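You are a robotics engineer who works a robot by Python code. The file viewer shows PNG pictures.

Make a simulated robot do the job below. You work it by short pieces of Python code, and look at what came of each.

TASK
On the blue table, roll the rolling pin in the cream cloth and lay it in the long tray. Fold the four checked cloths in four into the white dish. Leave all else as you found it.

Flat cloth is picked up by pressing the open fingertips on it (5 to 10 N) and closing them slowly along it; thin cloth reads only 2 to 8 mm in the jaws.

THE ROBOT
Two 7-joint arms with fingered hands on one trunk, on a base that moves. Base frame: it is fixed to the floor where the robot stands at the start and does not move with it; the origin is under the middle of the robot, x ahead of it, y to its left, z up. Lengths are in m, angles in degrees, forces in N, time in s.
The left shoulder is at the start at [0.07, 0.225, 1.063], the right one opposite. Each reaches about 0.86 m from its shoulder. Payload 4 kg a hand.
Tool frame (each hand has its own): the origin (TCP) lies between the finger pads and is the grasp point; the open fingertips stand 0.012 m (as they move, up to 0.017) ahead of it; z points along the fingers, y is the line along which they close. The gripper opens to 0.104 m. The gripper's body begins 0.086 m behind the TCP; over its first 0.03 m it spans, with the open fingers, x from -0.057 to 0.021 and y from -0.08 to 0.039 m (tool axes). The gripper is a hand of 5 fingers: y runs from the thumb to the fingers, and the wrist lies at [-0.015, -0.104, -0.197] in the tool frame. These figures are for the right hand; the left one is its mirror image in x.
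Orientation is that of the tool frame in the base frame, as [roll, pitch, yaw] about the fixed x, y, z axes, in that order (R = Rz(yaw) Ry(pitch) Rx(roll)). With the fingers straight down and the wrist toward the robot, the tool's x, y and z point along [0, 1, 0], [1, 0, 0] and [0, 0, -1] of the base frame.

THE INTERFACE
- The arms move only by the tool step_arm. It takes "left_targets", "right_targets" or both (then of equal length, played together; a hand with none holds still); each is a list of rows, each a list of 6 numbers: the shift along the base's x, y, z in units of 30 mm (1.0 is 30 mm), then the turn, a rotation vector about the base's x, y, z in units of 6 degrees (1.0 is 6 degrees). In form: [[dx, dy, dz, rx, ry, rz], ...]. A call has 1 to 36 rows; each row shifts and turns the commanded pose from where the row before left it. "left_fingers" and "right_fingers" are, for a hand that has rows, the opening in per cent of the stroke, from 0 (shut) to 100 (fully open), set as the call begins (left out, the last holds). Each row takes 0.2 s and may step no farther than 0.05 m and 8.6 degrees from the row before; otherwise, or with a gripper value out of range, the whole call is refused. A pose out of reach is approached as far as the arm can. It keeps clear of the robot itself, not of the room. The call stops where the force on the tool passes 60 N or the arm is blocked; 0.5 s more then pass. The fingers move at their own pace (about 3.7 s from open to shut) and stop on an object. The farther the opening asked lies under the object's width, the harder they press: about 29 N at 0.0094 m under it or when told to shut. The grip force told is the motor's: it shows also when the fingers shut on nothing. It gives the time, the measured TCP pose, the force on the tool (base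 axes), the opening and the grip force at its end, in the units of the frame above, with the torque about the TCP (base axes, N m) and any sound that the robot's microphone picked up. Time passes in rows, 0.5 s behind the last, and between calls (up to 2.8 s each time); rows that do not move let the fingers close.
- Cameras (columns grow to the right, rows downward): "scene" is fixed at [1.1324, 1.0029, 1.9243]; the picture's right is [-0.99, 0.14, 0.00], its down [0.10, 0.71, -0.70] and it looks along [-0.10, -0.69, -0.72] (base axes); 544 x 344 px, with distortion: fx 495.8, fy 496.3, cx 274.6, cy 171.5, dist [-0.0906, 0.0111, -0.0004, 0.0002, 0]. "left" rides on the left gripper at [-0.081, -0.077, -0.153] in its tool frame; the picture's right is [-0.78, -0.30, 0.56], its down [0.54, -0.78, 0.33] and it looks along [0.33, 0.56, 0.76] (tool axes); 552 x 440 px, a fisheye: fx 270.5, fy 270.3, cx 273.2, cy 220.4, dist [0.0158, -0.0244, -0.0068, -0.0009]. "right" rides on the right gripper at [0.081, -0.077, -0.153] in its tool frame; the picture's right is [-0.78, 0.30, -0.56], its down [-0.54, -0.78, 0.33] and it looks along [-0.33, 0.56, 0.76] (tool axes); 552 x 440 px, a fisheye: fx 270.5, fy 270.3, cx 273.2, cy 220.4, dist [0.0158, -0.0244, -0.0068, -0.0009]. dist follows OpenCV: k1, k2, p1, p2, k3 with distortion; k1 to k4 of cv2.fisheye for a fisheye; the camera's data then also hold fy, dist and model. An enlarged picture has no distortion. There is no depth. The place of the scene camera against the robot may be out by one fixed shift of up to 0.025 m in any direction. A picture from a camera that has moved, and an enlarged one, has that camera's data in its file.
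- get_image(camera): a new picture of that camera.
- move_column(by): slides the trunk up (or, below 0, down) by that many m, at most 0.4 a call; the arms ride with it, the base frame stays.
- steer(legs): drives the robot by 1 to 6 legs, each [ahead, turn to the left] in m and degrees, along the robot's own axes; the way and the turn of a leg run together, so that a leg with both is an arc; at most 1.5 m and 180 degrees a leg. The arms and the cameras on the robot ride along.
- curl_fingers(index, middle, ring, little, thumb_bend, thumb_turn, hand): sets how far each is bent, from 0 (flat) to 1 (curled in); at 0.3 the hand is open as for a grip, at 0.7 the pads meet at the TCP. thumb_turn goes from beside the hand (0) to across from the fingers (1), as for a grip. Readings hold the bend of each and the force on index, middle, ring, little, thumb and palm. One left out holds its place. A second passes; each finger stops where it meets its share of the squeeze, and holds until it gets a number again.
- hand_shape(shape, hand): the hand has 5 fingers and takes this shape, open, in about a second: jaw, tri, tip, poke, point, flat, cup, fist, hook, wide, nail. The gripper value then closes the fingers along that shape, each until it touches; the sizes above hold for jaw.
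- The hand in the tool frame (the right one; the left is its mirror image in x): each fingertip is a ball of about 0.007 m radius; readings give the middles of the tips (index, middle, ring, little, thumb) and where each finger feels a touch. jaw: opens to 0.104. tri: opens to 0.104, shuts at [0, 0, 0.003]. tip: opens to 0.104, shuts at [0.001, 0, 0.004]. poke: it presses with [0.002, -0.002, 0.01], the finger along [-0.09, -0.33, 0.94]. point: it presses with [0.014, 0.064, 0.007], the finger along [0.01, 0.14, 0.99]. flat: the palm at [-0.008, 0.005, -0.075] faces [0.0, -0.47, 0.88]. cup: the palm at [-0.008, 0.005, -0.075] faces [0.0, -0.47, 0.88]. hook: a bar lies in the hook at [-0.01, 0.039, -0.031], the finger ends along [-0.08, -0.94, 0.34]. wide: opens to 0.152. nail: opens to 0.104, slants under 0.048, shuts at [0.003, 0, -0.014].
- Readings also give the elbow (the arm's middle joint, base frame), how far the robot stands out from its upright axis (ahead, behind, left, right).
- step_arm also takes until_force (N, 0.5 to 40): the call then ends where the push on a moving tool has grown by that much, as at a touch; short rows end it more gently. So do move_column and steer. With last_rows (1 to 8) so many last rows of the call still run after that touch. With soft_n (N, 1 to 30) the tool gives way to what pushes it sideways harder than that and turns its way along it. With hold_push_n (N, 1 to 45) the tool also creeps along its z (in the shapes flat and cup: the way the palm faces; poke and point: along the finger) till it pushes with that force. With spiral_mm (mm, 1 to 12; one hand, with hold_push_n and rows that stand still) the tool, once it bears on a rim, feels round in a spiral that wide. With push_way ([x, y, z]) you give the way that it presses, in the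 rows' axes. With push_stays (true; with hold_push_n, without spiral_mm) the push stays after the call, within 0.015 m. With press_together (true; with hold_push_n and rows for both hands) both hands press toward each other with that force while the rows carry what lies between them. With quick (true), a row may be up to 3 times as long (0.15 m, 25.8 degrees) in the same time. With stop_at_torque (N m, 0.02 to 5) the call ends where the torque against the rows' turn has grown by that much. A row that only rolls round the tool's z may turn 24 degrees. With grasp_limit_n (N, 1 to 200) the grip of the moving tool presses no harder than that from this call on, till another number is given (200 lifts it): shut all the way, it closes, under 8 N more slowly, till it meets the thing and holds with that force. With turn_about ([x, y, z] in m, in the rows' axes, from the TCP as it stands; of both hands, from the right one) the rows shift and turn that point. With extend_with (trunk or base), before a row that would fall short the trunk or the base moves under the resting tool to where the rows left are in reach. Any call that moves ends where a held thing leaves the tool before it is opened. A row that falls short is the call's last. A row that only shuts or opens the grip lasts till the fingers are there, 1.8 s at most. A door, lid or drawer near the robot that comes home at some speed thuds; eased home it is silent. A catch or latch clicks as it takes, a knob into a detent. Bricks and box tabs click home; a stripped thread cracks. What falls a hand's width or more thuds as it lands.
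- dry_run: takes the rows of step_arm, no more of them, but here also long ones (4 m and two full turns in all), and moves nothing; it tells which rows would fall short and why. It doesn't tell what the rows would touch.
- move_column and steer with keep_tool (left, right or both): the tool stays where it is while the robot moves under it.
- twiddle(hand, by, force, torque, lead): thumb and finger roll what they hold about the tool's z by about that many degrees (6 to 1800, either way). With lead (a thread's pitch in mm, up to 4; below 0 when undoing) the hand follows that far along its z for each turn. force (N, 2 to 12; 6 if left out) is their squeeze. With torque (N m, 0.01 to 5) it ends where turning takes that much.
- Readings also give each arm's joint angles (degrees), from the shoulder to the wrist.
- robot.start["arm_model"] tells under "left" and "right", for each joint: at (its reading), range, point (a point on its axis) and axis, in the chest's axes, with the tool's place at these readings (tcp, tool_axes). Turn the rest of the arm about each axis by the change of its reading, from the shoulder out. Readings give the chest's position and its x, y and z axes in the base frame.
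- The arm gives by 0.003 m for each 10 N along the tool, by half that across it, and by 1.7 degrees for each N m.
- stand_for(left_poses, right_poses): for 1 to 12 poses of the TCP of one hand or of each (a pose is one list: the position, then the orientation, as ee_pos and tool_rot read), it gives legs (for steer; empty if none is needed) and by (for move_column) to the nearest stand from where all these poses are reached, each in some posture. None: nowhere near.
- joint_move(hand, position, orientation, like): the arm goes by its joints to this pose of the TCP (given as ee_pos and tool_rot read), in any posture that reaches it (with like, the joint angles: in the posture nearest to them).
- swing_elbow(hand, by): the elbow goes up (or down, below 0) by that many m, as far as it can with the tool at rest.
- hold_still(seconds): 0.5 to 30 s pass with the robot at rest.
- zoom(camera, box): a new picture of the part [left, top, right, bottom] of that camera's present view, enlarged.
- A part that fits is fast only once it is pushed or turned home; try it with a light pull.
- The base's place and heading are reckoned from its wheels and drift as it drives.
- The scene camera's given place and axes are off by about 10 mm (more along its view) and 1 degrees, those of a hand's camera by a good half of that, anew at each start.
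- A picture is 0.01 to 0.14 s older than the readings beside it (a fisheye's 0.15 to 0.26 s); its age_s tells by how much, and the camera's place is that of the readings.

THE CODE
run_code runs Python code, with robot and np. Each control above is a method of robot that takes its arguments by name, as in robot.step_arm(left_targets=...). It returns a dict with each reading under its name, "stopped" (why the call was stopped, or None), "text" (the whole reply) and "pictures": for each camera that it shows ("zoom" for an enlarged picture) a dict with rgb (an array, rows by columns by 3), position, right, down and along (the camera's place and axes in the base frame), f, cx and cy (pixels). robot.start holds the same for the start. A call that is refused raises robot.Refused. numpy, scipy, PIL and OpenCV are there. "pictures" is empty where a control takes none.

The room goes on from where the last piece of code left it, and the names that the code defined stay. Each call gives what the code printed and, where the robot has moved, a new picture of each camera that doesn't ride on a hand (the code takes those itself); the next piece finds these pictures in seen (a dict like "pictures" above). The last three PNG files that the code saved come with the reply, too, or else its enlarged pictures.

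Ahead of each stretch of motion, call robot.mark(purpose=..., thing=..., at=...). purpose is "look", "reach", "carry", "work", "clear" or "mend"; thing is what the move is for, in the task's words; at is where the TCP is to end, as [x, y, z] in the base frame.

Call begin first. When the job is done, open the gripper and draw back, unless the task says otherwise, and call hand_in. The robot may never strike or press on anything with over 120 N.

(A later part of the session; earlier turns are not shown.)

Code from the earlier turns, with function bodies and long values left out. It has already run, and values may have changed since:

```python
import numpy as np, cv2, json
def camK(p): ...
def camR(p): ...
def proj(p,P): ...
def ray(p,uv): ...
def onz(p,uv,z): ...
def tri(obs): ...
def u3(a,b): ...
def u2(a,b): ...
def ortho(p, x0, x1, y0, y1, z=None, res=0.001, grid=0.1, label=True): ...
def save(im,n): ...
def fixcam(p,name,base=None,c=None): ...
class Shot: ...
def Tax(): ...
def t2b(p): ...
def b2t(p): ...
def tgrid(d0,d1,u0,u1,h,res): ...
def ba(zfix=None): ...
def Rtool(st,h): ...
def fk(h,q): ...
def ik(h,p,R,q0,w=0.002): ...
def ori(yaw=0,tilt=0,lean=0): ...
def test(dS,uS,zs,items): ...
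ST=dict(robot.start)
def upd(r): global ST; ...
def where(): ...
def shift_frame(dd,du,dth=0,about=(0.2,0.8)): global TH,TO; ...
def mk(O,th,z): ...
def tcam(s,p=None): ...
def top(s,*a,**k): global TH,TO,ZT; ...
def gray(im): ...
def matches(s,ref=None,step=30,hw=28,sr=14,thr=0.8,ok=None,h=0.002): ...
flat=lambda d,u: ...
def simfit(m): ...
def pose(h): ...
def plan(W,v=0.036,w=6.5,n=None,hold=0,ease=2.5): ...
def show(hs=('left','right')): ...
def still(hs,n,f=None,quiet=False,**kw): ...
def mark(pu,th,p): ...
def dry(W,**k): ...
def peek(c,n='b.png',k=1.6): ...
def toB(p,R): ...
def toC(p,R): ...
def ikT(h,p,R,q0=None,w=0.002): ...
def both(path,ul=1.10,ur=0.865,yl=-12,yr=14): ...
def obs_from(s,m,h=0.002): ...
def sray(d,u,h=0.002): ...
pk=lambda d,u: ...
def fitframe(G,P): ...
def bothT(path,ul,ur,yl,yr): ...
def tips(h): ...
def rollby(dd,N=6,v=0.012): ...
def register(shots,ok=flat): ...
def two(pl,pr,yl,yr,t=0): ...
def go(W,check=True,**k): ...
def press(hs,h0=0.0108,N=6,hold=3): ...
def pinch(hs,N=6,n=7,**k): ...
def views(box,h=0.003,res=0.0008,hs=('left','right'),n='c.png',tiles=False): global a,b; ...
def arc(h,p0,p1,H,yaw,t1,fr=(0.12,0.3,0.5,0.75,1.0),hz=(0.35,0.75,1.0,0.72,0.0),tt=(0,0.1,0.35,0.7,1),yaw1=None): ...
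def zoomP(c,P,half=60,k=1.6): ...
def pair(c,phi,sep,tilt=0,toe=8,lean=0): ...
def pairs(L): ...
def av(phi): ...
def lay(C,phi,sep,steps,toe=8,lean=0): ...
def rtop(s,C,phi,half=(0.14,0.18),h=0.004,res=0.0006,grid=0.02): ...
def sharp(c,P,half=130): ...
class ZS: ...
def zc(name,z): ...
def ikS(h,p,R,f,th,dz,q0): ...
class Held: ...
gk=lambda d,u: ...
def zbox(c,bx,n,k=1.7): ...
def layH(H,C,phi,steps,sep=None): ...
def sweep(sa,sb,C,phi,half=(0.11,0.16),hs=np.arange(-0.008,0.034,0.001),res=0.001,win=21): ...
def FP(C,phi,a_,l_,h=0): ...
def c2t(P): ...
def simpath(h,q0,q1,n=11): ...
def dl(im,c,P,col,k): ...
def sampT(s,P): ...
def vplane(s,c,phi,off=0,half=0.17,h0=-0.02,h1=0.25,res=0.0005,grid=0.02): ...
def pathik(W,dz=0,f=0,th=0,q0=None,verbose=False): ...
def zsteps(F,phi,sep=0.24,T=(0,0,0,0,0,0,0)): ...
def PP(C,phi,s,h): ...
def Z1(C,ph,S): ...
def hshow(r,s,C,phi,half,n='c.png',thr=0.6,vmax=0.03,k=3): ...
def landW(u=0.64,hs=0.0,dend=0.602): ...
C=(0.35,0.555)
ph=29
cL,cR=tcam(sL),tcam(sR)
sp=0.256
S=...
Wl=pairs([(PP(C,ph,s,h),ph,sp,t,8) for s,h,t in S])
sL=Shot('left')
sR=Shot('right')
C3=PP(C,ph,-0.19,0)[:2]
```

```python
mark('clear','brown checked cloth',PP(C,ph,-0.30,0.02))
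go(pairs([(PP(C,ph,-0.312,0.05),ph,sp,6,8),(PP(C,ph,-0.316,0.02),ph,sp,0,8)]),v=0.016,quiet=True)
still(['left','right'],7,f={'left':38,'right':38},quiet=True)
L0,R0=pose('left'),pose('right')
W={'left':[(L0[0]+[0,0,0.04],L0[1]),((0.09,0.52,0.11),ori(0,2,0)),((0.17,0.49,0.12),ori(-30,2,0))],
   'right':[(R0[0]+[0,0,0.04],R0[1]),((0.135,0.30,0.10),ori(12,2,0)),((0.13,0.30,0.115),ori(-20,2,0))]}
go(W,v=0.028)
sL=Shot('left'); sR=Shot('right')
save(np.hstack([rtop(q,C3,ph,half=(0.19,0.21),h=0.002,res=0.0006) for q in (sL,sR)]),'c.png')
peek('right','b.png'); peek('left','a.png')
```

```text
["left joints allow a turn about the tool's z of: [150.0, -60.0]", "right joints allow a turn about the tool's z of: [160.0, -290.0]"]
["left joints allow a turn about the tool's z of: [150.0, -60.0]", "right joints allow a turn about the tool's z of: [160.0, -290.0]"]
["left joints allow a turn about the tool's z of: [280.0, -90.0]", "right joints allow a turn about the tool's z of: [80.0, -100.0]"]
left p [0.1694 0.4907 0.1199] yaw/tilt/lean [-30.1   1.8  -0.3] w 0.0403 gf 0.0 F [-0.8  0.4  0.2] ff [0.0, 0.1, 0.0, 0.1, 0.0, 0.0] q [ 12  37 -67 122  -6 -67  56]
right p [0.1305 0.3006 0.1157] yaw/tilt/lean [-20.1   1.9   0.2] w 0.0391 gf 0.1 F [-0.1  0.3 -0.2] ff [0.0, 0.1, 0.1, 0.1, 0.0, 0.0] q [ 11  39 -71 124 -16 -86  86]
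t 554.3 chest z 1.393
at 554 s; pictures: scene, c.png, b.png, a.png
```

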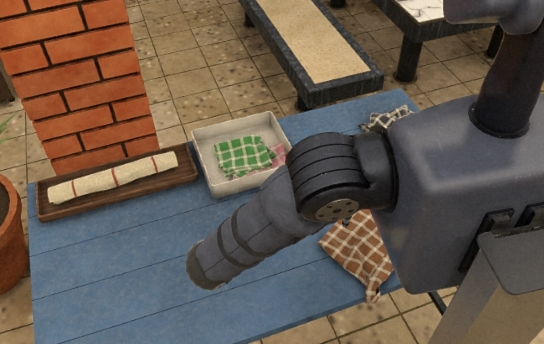

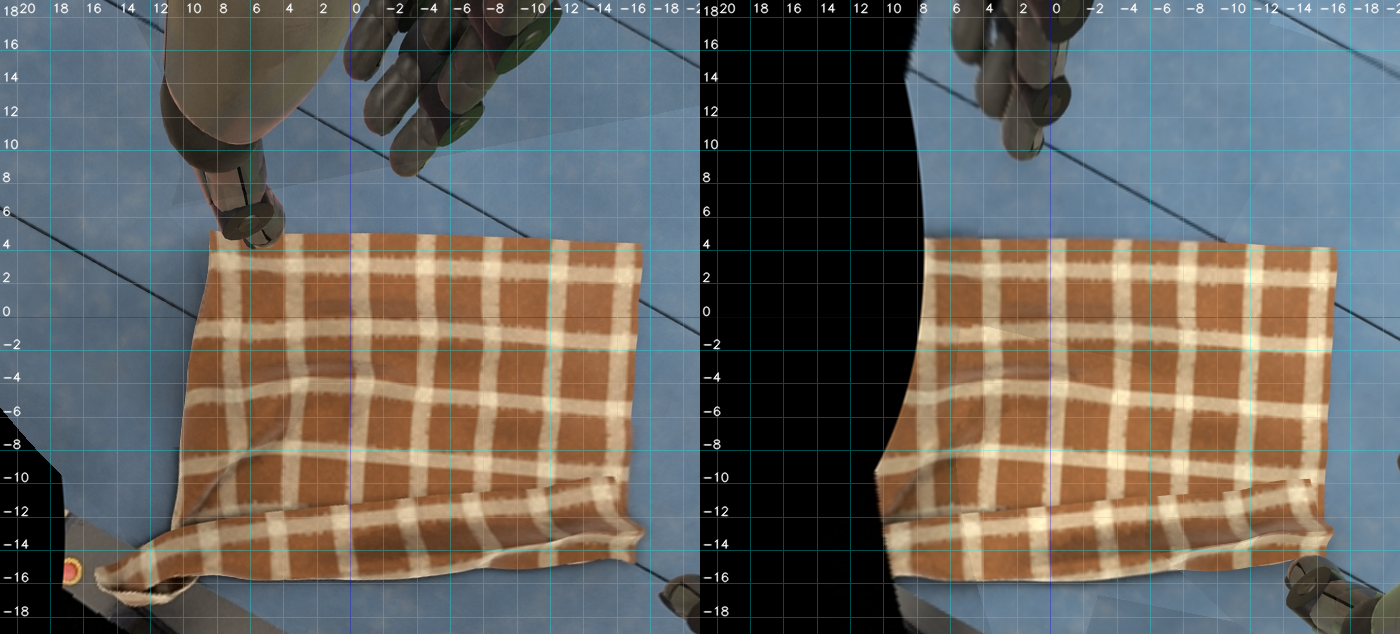

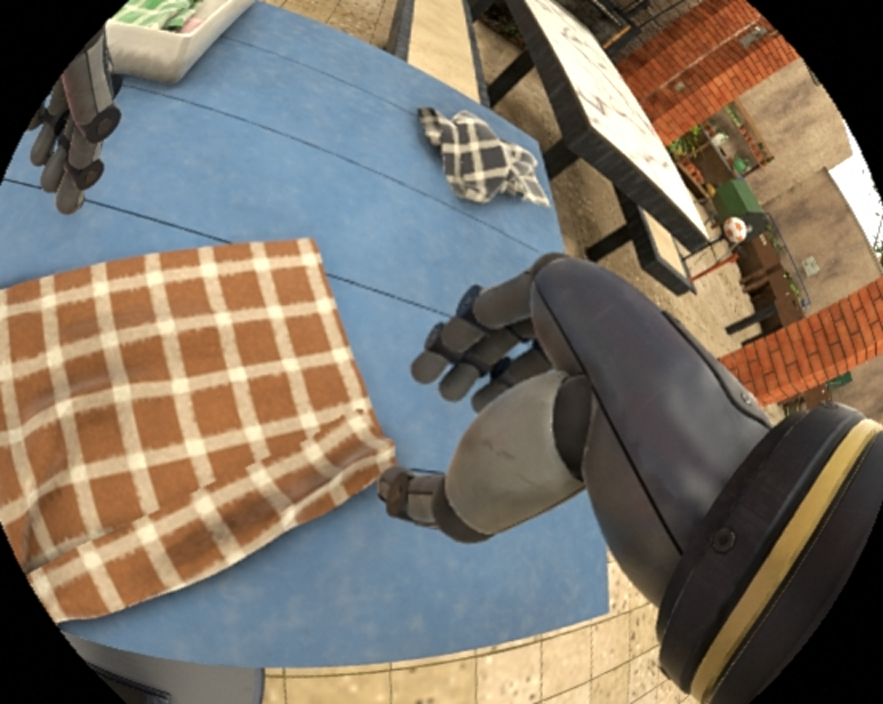

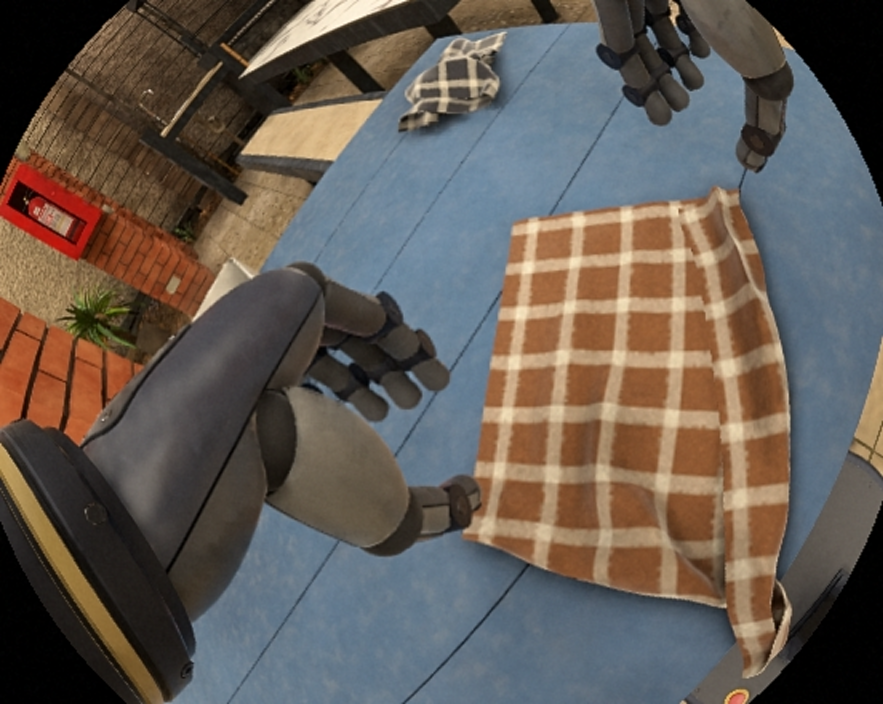

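```python
pl=np.array(FP(C3,ph,0.024,-0.015,0.016)); pr=np.array(FP(C3,ph,-0.128,-0.002,0.022))
Rl=ori(-74,2,-6); Rr=ori(-53,2,7)
W={'left':[(pl+[-0.01,0.01,0.05],ori(-62,2,-5)),(pl,Rl)],'right':[(pr+[0.015,-0.025,0.05],ori(-45,2,6)),(pr,Rr)]}
print(pl,pr,pathik(W))
mark('reach','brown checked cloth',pl)
go(W,f={'left':42,'right':42},v=0.022)
zL,_=zoomP('left',pr,half=90); zR,_=zoomP('right',pr,half=90); zL2,_=zoomP('left',pl,half=90)
```

```text
[0.2121 0.4614 0.016 ] [0.0728 0.3991 0.022 ] {'left': (np.float64(41.0), 0.0), 'right': (np.float64(27.0), 0.0)}
["left joints allow a turn about the tool's z of: [0.0, -130.0]", "right joints allow a turn about the tool's z of: [60.0, -160.0]"]
left p [0.2128 0.4611 0.016 ] yaw/tilt/lean [-73.8   2.2  -5.7] w 0.0433 gf 0.1 F [-0.2  0.3  2.4] ff [0.0, 0.1, 0.1, 0.1, 0.0, 0.0] q [ 44  34 -99  86  54 -18   1]
right p [0.0724 0.3985 0.0218] yaw/tilt/lean [-52.8   2.1   7.1] w 0.0426 gf 0.0 F [ 0.3 -0.6 -0.9] ff [0.1, 0.0, 0.1, 0.0, 0.0, 0.0] q [ -2  14 -73  97 -36 -96 119]
t 557.0 chest z 1.3933
at 557 s; pictures: scene, 1777_zoom.png, 1779_zoom.png, 1781_zoom.png
```

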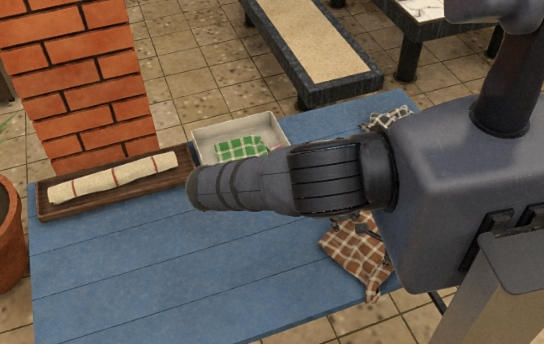

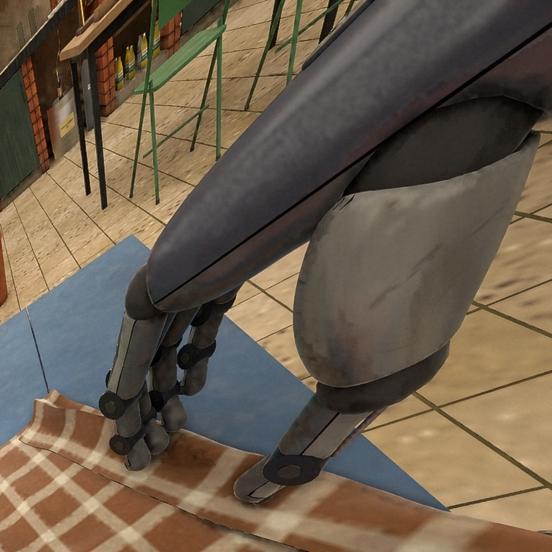

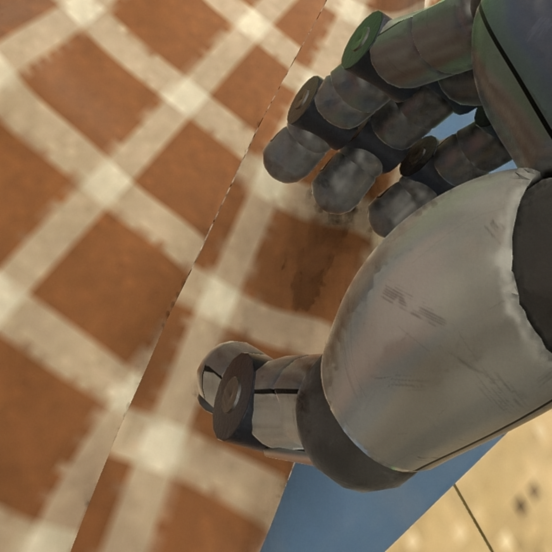

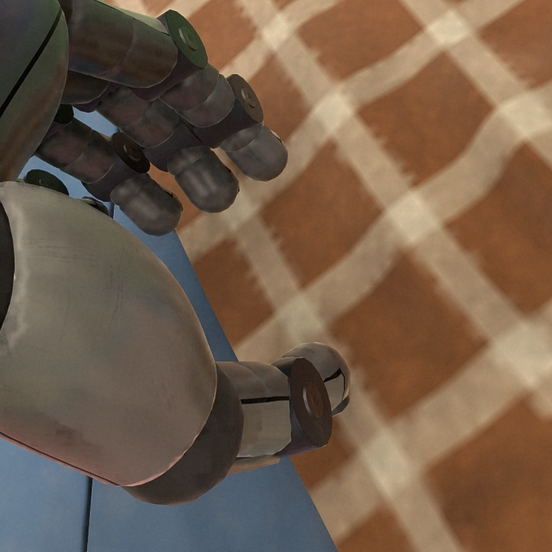

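```python
press(['left'],h0=0.0108,N=7)
pinch(['left'],N=7,n=10)
mark('mend','brown checked cloth',pr)
go({'right':[((pr[0],pr[1],0.0145),ori(-53,2,3))]},v=0.004,hold=4,hold_push_n=3,push_stays=True)
zL,_=zoomP('left',pl,half=90)
```

```text
["left joints allow a turn about the tool's z of: [0.0, -120.0]"]
left p [0.2132 0.4607 0.0125] yaw/tilt/lean [-73.7   2.1  -5.7] w 0.0439 gf 0.0 F [-0.1  0.2  6.7] ff [0.1, 0.0, 0.1, 0.0, 0.0, 0.0] q [ 44  33 -99  86  54 -18   1]
t 558.2 chest z 1.3933
["left joints allow a turn about the tool's z of: [0.0, -120.0]"]
left p [0.2137 0.4602 0.0127] yaw/tilt/lean [-74.2   2.3  -5.8] w 0.0 gf 28.8 F [ 0.6 -0.5  5. ] ff [0.1, 0.1, 0.1, 0.0, 0.1, 0.1] q [  45   33 -100   85   56  -17    0]
t 562.4 chest z 1.3933
left [[-0.0066, -0.0006, 0.0033], [0.0141, 0.0031, 0.0036], [0.0275, 0.0005, -0.0002], [0.0024, 0.001, 0.0005]]
["right joints allow a turn about the tool's z of: [50.0, -160.0]"]
right p [0.0738 0.3998 0.0122] yaw/tilt/lean [-53.    2.    2.9] w 0.0428 gf 0.0 F [-0.2 -2.   3.9] ff [0.0, 0.1, 0.0, 0.0, 0.0, 0.0] q [ -1  11 -72  93 -34 -97 116]
t 564.6 chest z 1.3933
at 565 s; pictures: scene, 1788_zoom.png
```

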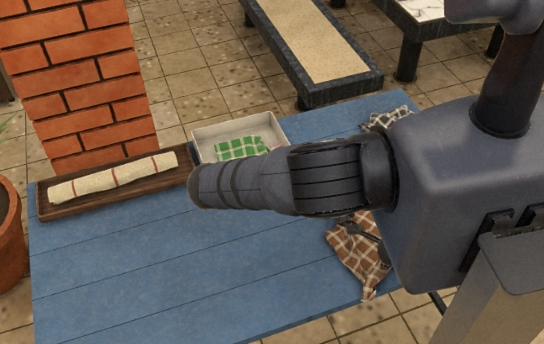

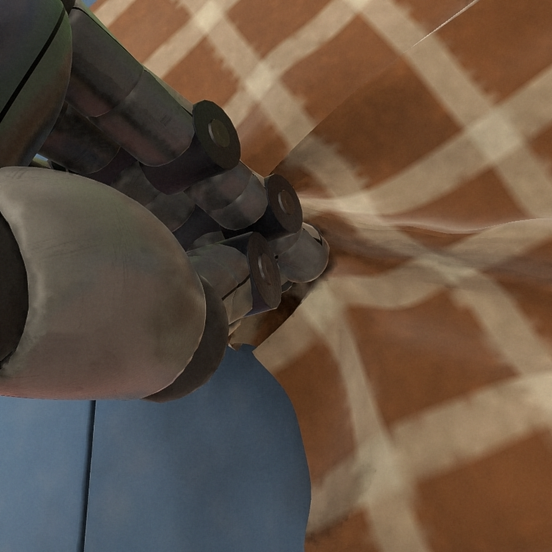

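```python
L0=pose('left')
go({'left':[(L0[0]+[0.002,0.001,0.025],L0[1])]},v=0.01)
zR,_=zoomP('right',pl,half=50); zL,_=zoomP('left',pl,half=90)
```

```text
["left joints allow a turn about the tool's z of: [0.0, -130.0]"]
left p [0.2146 0.4621 0.0351] yaw/tilt/lean [-74.2   2.1  -6. ] w 0.0 gf 28.7 F [-0.  -0.6 -0.9] ff [0.1, 0.0, 0.1, 0.1, 0.0, 0.0] q [ 46  35 -99  90  54 -20   2]
t 566.2 chest z 1.3933
at 566 s; pictures: scene, 1793_zoom.png, 1795_zoom.png
```

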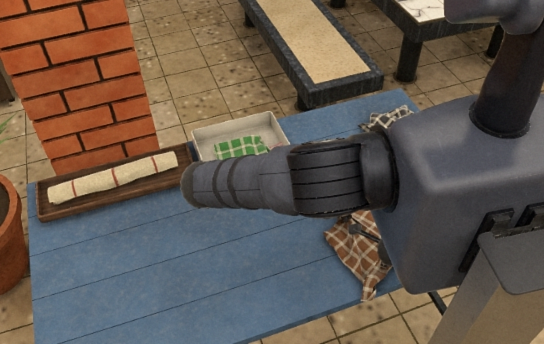

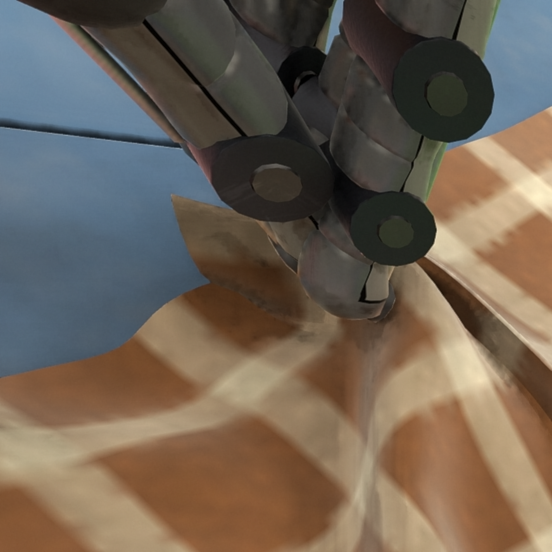

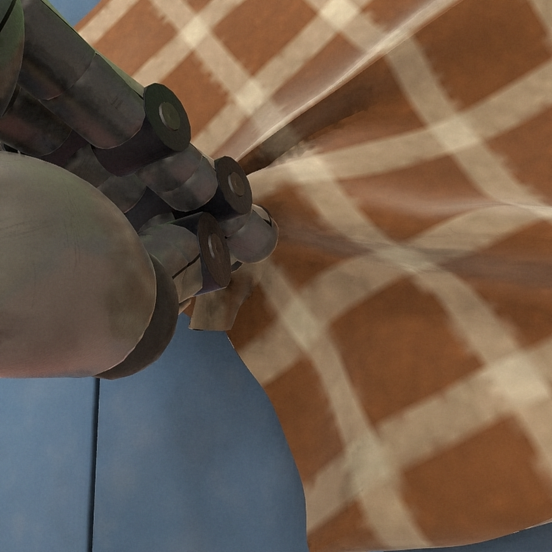

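```python
L0=pose('left'); a3=np.r_[av(ph)[:2],0]
mark('mend','brown checked cloth',L0[0]+0.095*a3)
go({'left':[(L0[0]+0.055*a3,L0[1])]},v=0.008)
print(pose('right')[0])
zR,_=zoomP('right',pr,half=120); zL,_=zoomP('left',pr,half=110)
```

```text
["left joints allow a turn about the tool's z of: [0.0, 0.0]"]
left p [0.2616 0.4887 0.0353] yaw/tilt/lean [-74.2   2.1  -6.1] w 0.0 gf 28.3 F [-4.9 -0.8 -0.4] ff [0.0, 0.0, 0.0, 0.1, 0.1, 0.1] q [  55   35 -108   83   86  -14  -22]
t 568.6 chest z 1.3933
[0.0745 0.4002 0.012 ]
at 569 s; pictures: scene, 1800_zoom.png, 1802_zoom.png
```

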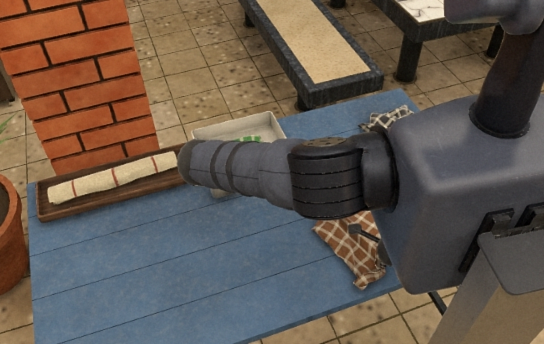

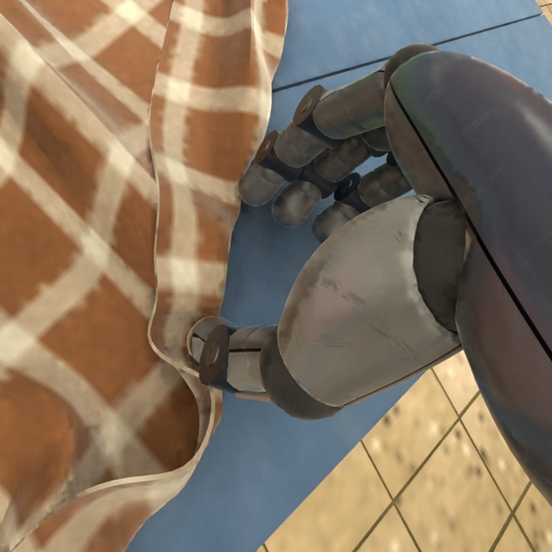

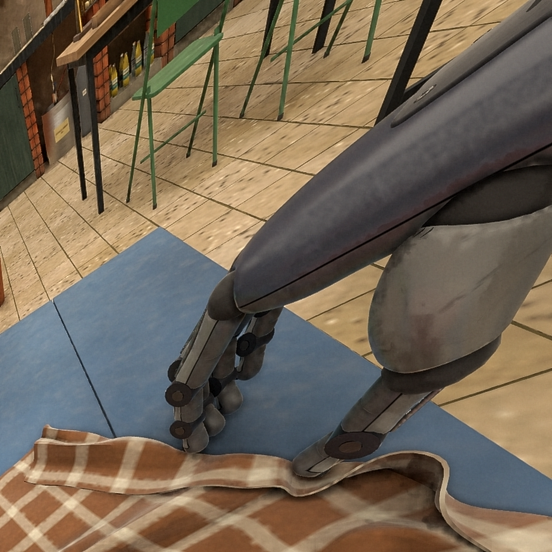

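```python
L0=pose('left')
go({'left':[(L0[0]+0.035*a3,L0[1])]},v=0.006)
zR,_=zoomP('right',pr,half=130); zL,_=zoomP('left',pr+0.03*a3,half=110)
```

```text
["left joints allow a turn about the tool's z of: [130.0, 0.0]"]
left p [0.2935 0.5062 0.0359] yaw/tilt/lean [-74.2   2.2  -6. ] w 0.0 gf 29.4 F [-0.2 -0.2  0.1] ff [0.0, 0.0, 0.1, 0.0, 0.0, 0.0] q [  53   36 -102   77  101  -19  -42]
t 571.9 chest z 1.3931
at 572 s; pictures: scene, 1807_zoom.png, 1809_zoom.png
```

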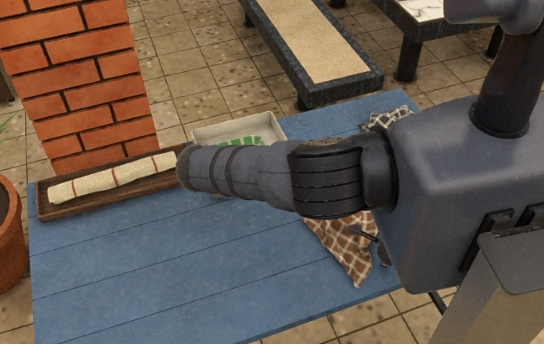

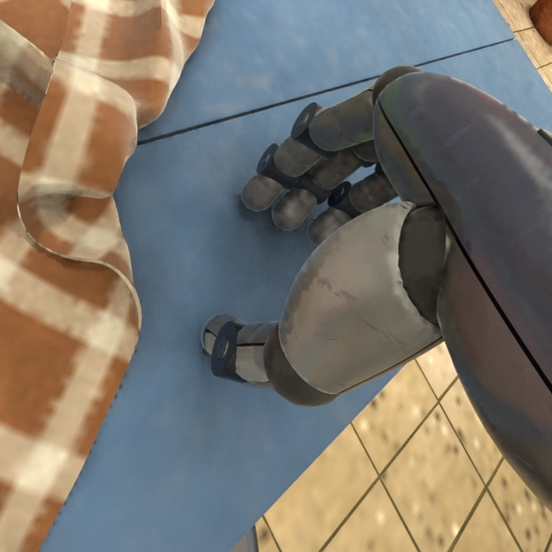

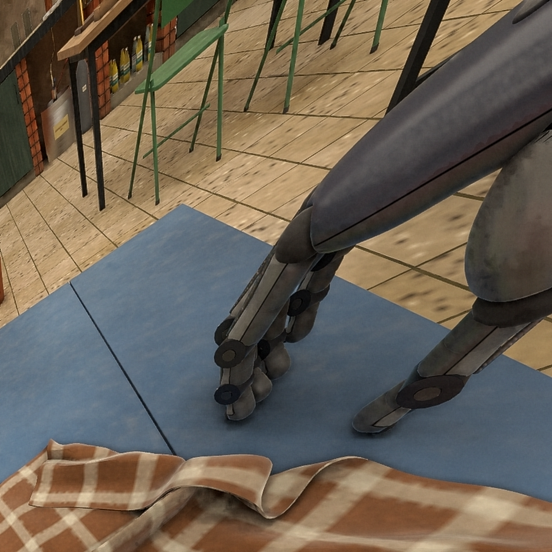

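```python
sL=Shot('left'); sR=Shot('right')
save(np.hstack([rtop(q,C3,ph,half=(0.17,0.21),h=0.003,res=0.0006) for q in (sL,sR)]),'c.png')
peek('right','b.png'); peek('left','a.png')
```

```text
at 572 s; pictures: c.png, b.png, a.png
```

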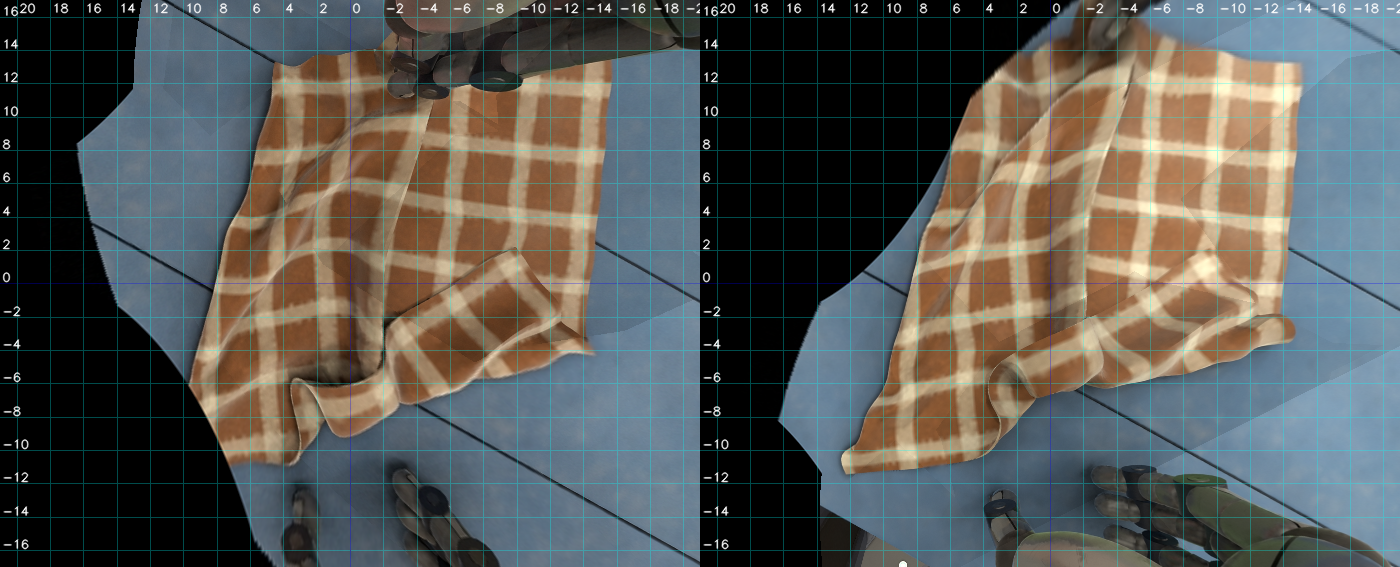

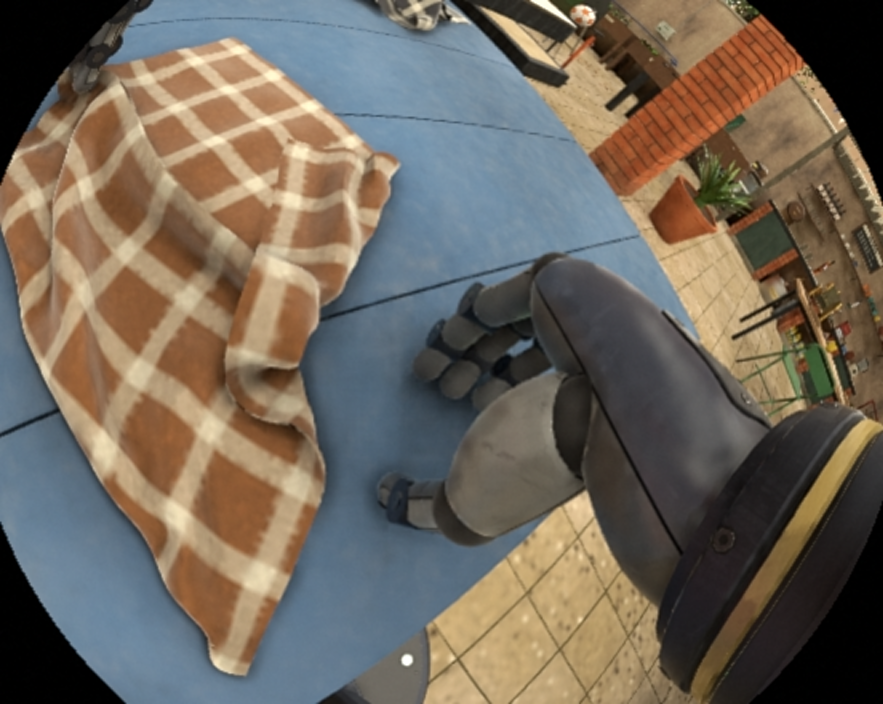

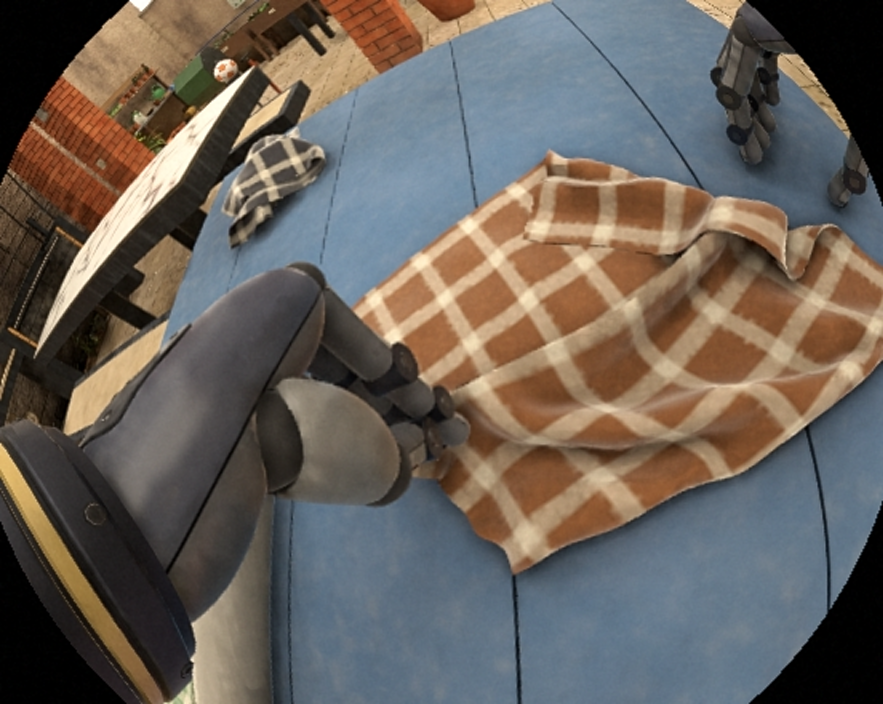

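```python
p0=np.array(FP(C3,ph,-0.018,-0.061,0.016)); nn=np.array(FP((0,0),ph,-0.9,-0.43,0))
Rr=ori(-32,1.5,-3)
R0=pose('right')
mark('mend','brown checked cloth',p0+0.085*nn)
go({'right':[(R0[0]+[0,0,0.035],ori(-50,2,2)),(p0+[-0.03,0,0.045],ori(-38,2,0)),(p0+[0,0,0.025],Rr),(p0,Rr)]},v=0.02,quiet=True)
go({'right':[((p0[0],p0[1],0.0128),Rr)]},v=0.004,hold=3,hold_push_n=3)
zR,_=zoomP('right',p0,half=110)
R0=pose('right')
go({'right':[(R0[0]+0.05*nn,Rr)]},v=0.008,hold_push_n=3)
zR,_=zoomP('right',p0+0.04*nn,half=130); zL,_=zoomP('left',p0+0.04*nn,half=90)
```

```text
["right joints allow a turn about the tool's z of: [40.0, -110.0]"]
["right joints allow a turn about the tool's z of: [40.0, -110.0]"]
right p [0.1974 0.4012 0.0123] yaw/tilt/lean [-31.8   1.4  -3.2] w 0.0422 gf 0.0 F [-0.2 -2.   2.4] ff [0.0, 0.1, 0.0, 0.0, 0.0, 0.0] q [ 14   9 -70  84 -22 -85  93]
t 576.6 chest z 1.3926
["right joints allow a turn about the tool's z of: [60.0, -110.0]"]
right p [0.1689 0.3607 0.0121] yaw/tilt/lean [-32.    1.6  -2.6] w 0.0428 gf 0.1 F [2.1 0.2 2.9] ff [0.0, 0.1, 0.1, 0.0, 0.1, 0.0] q [ 10  17 -69  92 -23 -84  94]
t 578.8 chest z 1.3927
at 579 s; pictures: scene, 1852_zoom.png, 1856_zoom.png, 1858_zoom.png
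```

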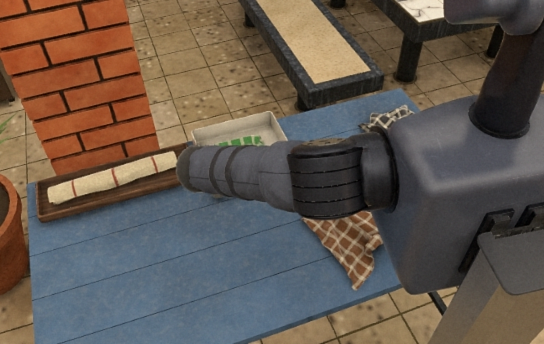

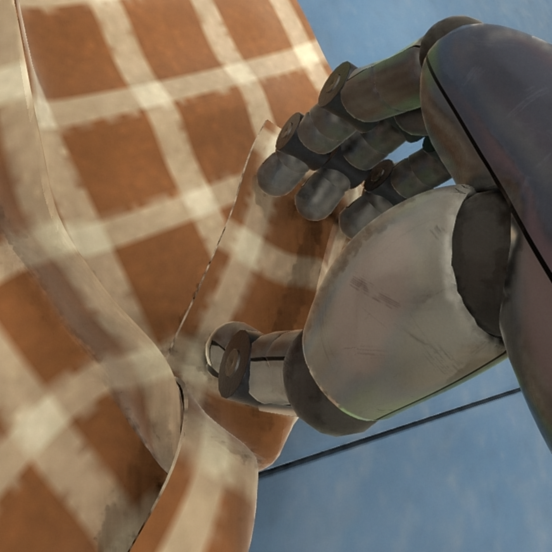

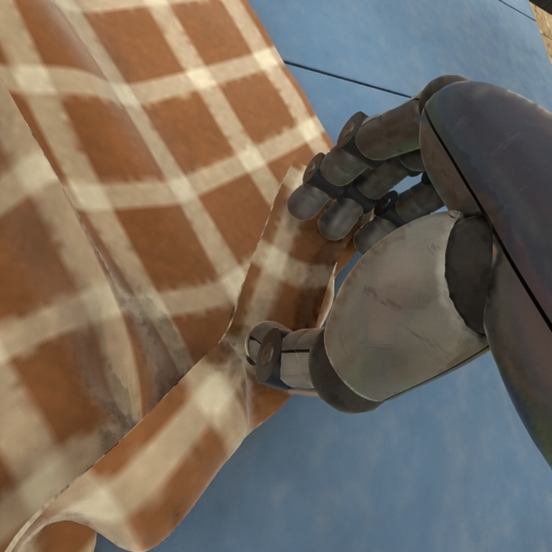

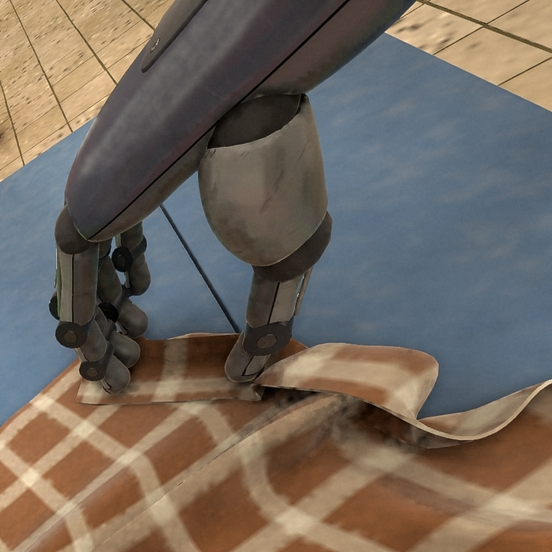

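```python
R0=pose('right'); n2=np.array(FP((0,0),ph,-0.97,-0.24,0))
go({'right':[(R0[0]+0.06*n2,ori(-38,1.5,-3))]},v=0.008,hold_push_n=3)
sL=Shot('left'); sR=Shot('right')
save(np.hstack([rtop(q,C3,ph,half=(0.17,0.21),h=0.003,res=0.0006) for q in (sL,sR)]),'c.png')
peek('right','b.png'); zL,_=zoomP('left',R0[0]+0.03*n2,half=100)
```

```text
["right joints allow a turn about the tool's z of: [80.0, -120.0]"]
right p [0.1249 0.3195 0.0109] yaw/tilt/lean [-37.9   1.5  -3.3] w 0.0433 gf 0.0 F [1.3 2.  1.1] ff [0.0, 0.0, 0.0, 0.1, 1.9, 0.1] q [  4  23 -67  99 -25 -87  98]
t 581.1 chest z 1.3926
at 581 s; pictures: scene, c.png, b.png
```

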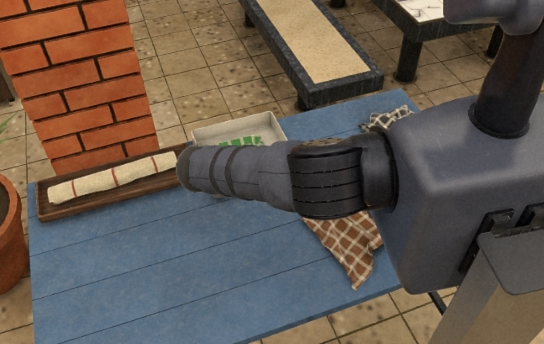

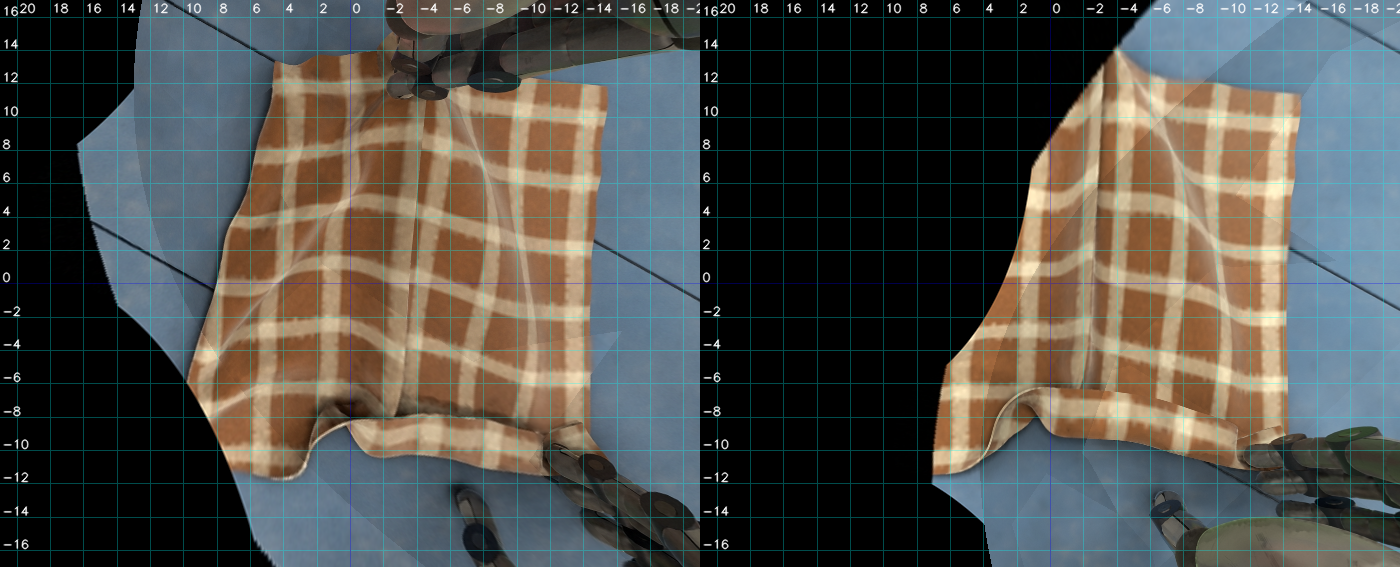

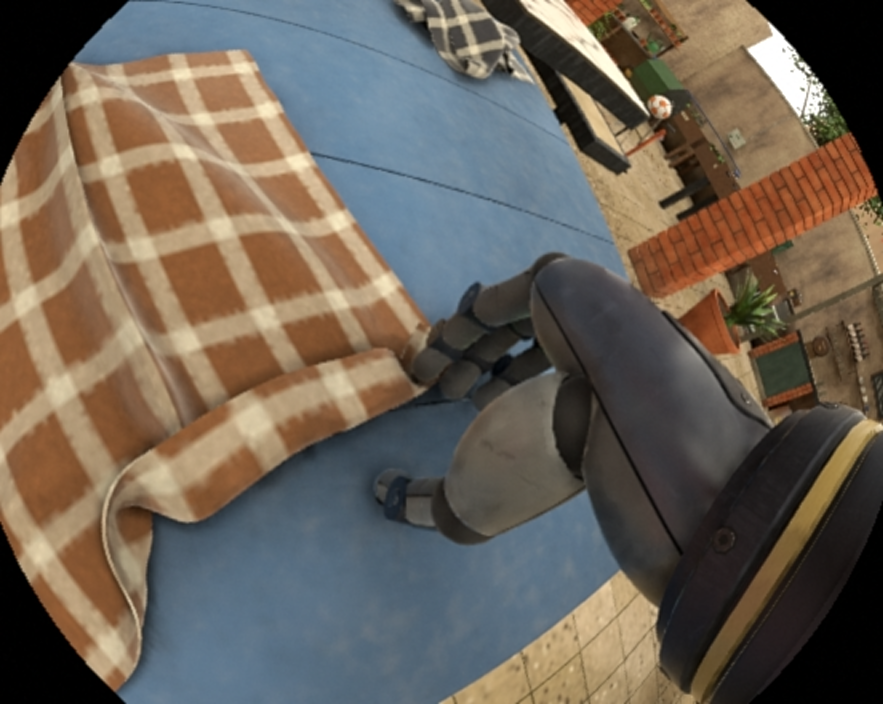

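```python
R0=pose('right'); p1=np.array(FP(C3,ph,-0.085,-0.015,0.07))
mark('reach','brown checked cloth',p1)
go({'right':[(R0[0]+0.012*n2+[0,0,0.003],R0[1]),(R0[0]+0.015*n2+[0,0,0.045],ori(-42,2,0)),(p1,ori(-55,2,0))]},v=0.016)
sL=Shot('left'); sR=Shot('right')
save(np.hstack([rtop(q,C3,ph,half=(0.17,0.21),h=0.003,res=0.0006) for q in (sL,sR)]),'c.png')
zR,_=zoomP('right',p1*[1,1,0.1],half=90); zL,_=zoomP('left',p1*[1,1,0.1],half=70)
save(np.hstack([zL['rgb'],zR['rgb']]),'a.png')
```

```text
["right joints allow a turn about the tool's z of: [30.0, -150.0]"]
right p [0.1169 0.4079 0.0685] yaw/tilt/lean [-55.3   2.2   0.1] w 0.0439 gf 0.0 F [-0.3 -1.5 -1.5] ff [0.0, 0.1, 0.1, 0.1, 0.0, 0.1] q [   2    6  -67   98  -33 -107  106]
t 584.1 chest z 1.3933
at 584 s; pictures: scene, c.png, a.png
```

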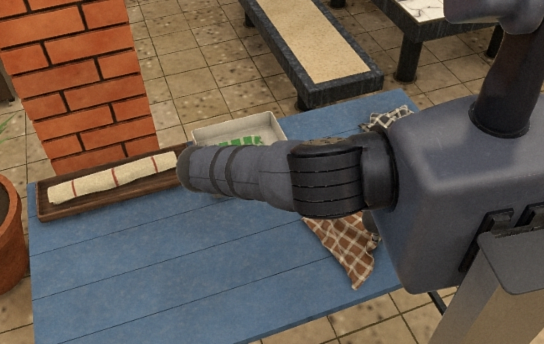

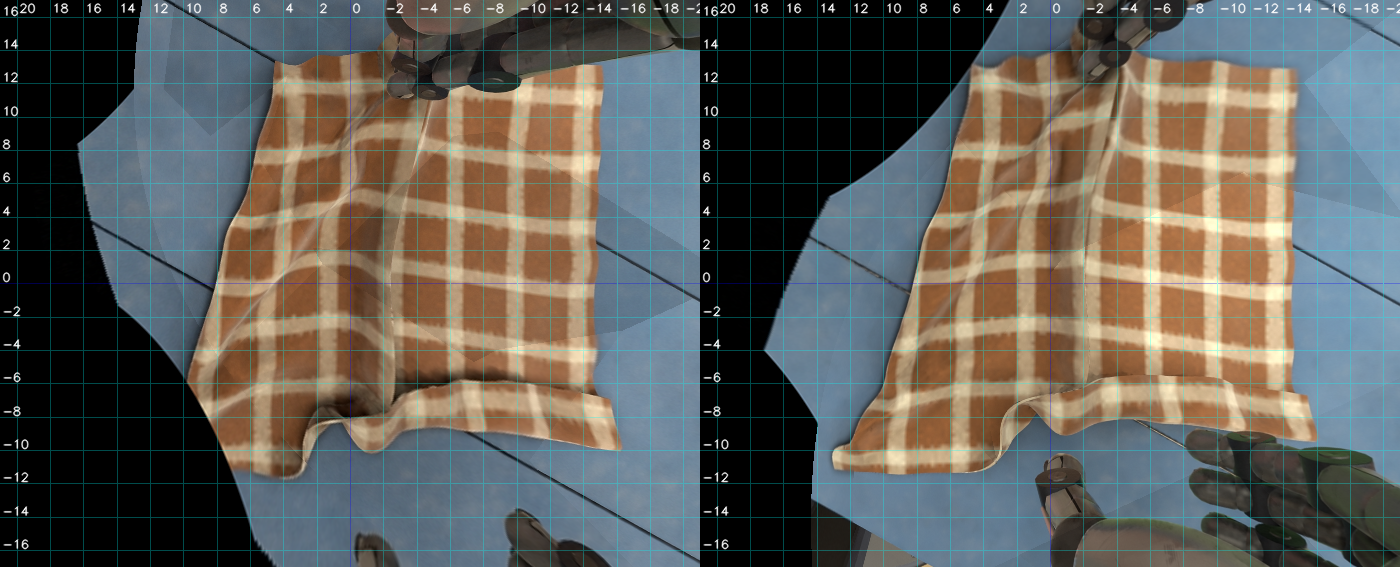

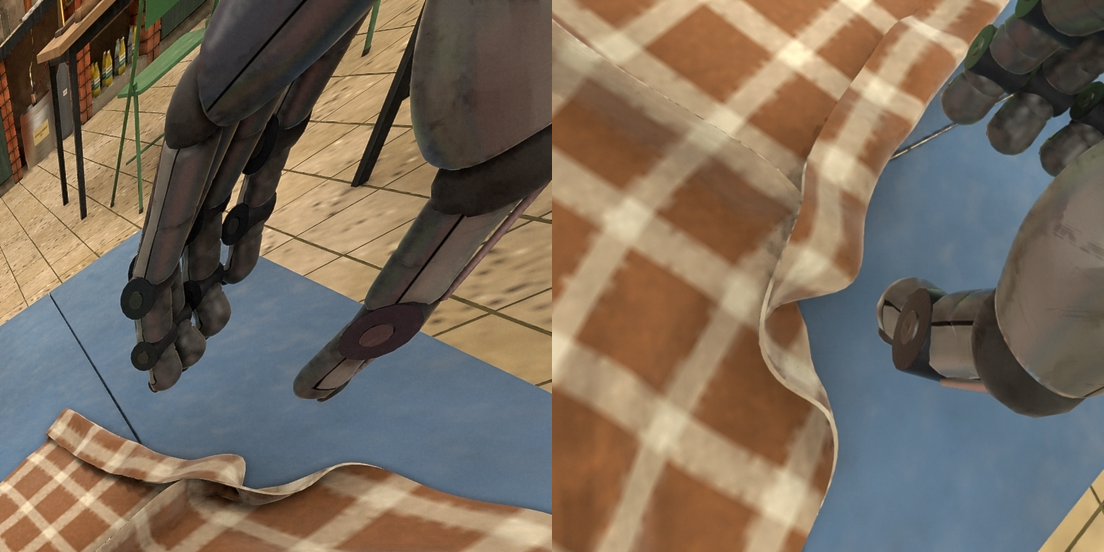

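```python
p0=np.array(FP(C3,ph,-0.018,-0.083,0.016)); Rr=ori(-58,1.5,7); n3=np.array(FP((0,0),ph,-1,0,0))
mark('mend','brown checked cloth',p0+0.12*n3)
go({'right':[(p0+[-0.02,0.01,0.04],ori(-57,2,5)),(p0+[0,0,0.012],Rr),((p0[0],p0[1],0.0135),Rr)]},f={'right':66},v=0.014,quiet=True)
print(tips('right').round(4), ST['right_contact_force'])
R0=pose('right')
go({'right':[((p0+0.065*n3)*[1,1,0]+[0,0,0.0135],Rr)]},v=0.01)
zR,_=zoomP('right',p0+0.05*n3,half=130); zL,_=zoomP('left',p0+0.06*n3,half=80)
```

```text
["right joints allow a turn about the tool's z of: [30.0, -360.0]"]
[[0.2358 0.3503 0.0112]
 [0.2214 0.3413 0.0092]
 [0.2059 0.3325 0.0107]
 [0.1941 0.3211 0.0222]
 [0.1857 0.4172 0.0095]] [-0.8, -0.8, 0.7]
["right joints allow a turn about the tool's z of: [60.0, -360.0]"]
right p [0.1514 0.3499 0.0132] yaw/tilt/lean [-57.9   1.8   7.2] w 0.0686 gf 0.0 F [ 1.1  0.2 -1.4] ff [0.1, 0.0, 0.0, 0.0, 0.0, 0.0] q [  2  13 -61  92 -31 -90 114]
t 588.9 chest z 1.3928
at 589 s; pictures: scene, 1946_zoom.png, 1948_zoom.png
```

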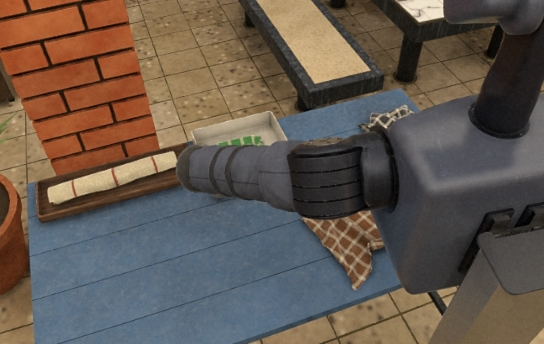

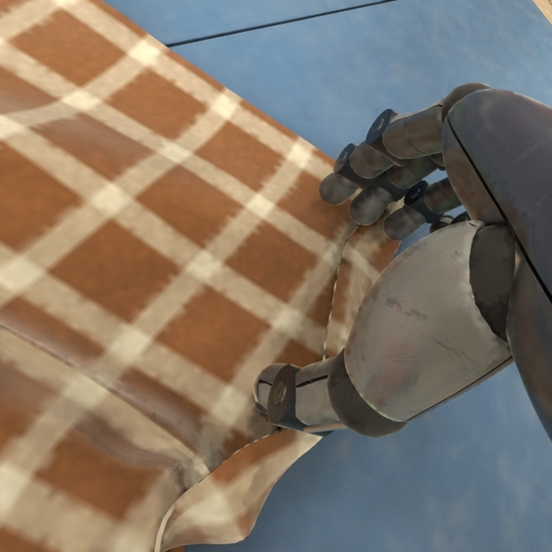

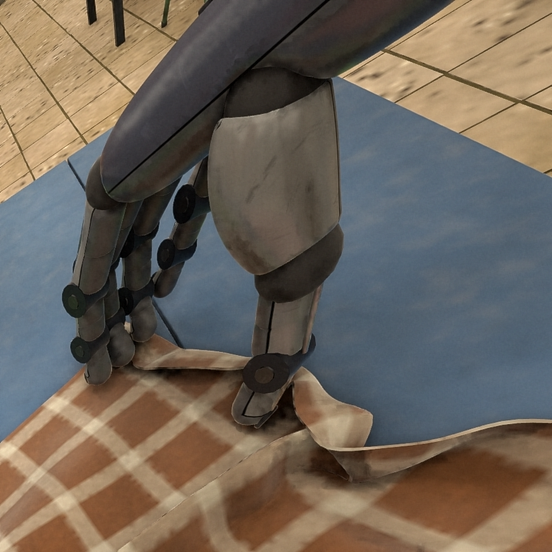

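```python
go({'right':[((p0+0.10*n3)*[1,1,0]+[0,0,0.0128],Rr),((p0+0.13*n3)*[1,1,0]+[0,0,0.0125],Rr)]},v=0.01,quiet=True)
go({'right':[((p0+0.135*n3)*[1,1,0]+[0,0,0.04],ori(-57,2,4)),(np.array(FP(C3,ph,-0.105,-0.02,0.065)),ori(-55,2,0))]},f={'right':46},v=0.02)
sL=Shot('left'); sR=Shot('right')
save(np.hstack([rtop(q,C3,ph,half=(0.17,0.21),h=0.003,res=0.0006) for q in (sL,sR)]),'c.png')
zR,_=zoomP('right',FP(C3,ph,-0.09,-0.03,0.005),half=100); zL,_=zoomP('left',FP(C3,ph,-0.09,-0.04,0.005),half=70)
save(np.hstack([zL['rgb'],zR['rgb']]),'a.png')
```

```text
["right joints allow a turn about the tool's z of: [80.0, -360.0]"]
["right joints allow a turn about the tool's z of: [30.0, -150.0]"]
right p [0.1021 0.3943 0.0655] yaw/tilt/lean [-55.2   2.    0.4] w 0.0483 gf 0.0 F [-0.4 -0.7  0.2] ff [0.0, 0.0, 0.1, 0.0, 0.1, 0.1] q [   0    9  -66  101  -34 -106  106]
t 593.1 chest z 1.393
at 593 s; pictures: scene, c.png, a.png
```

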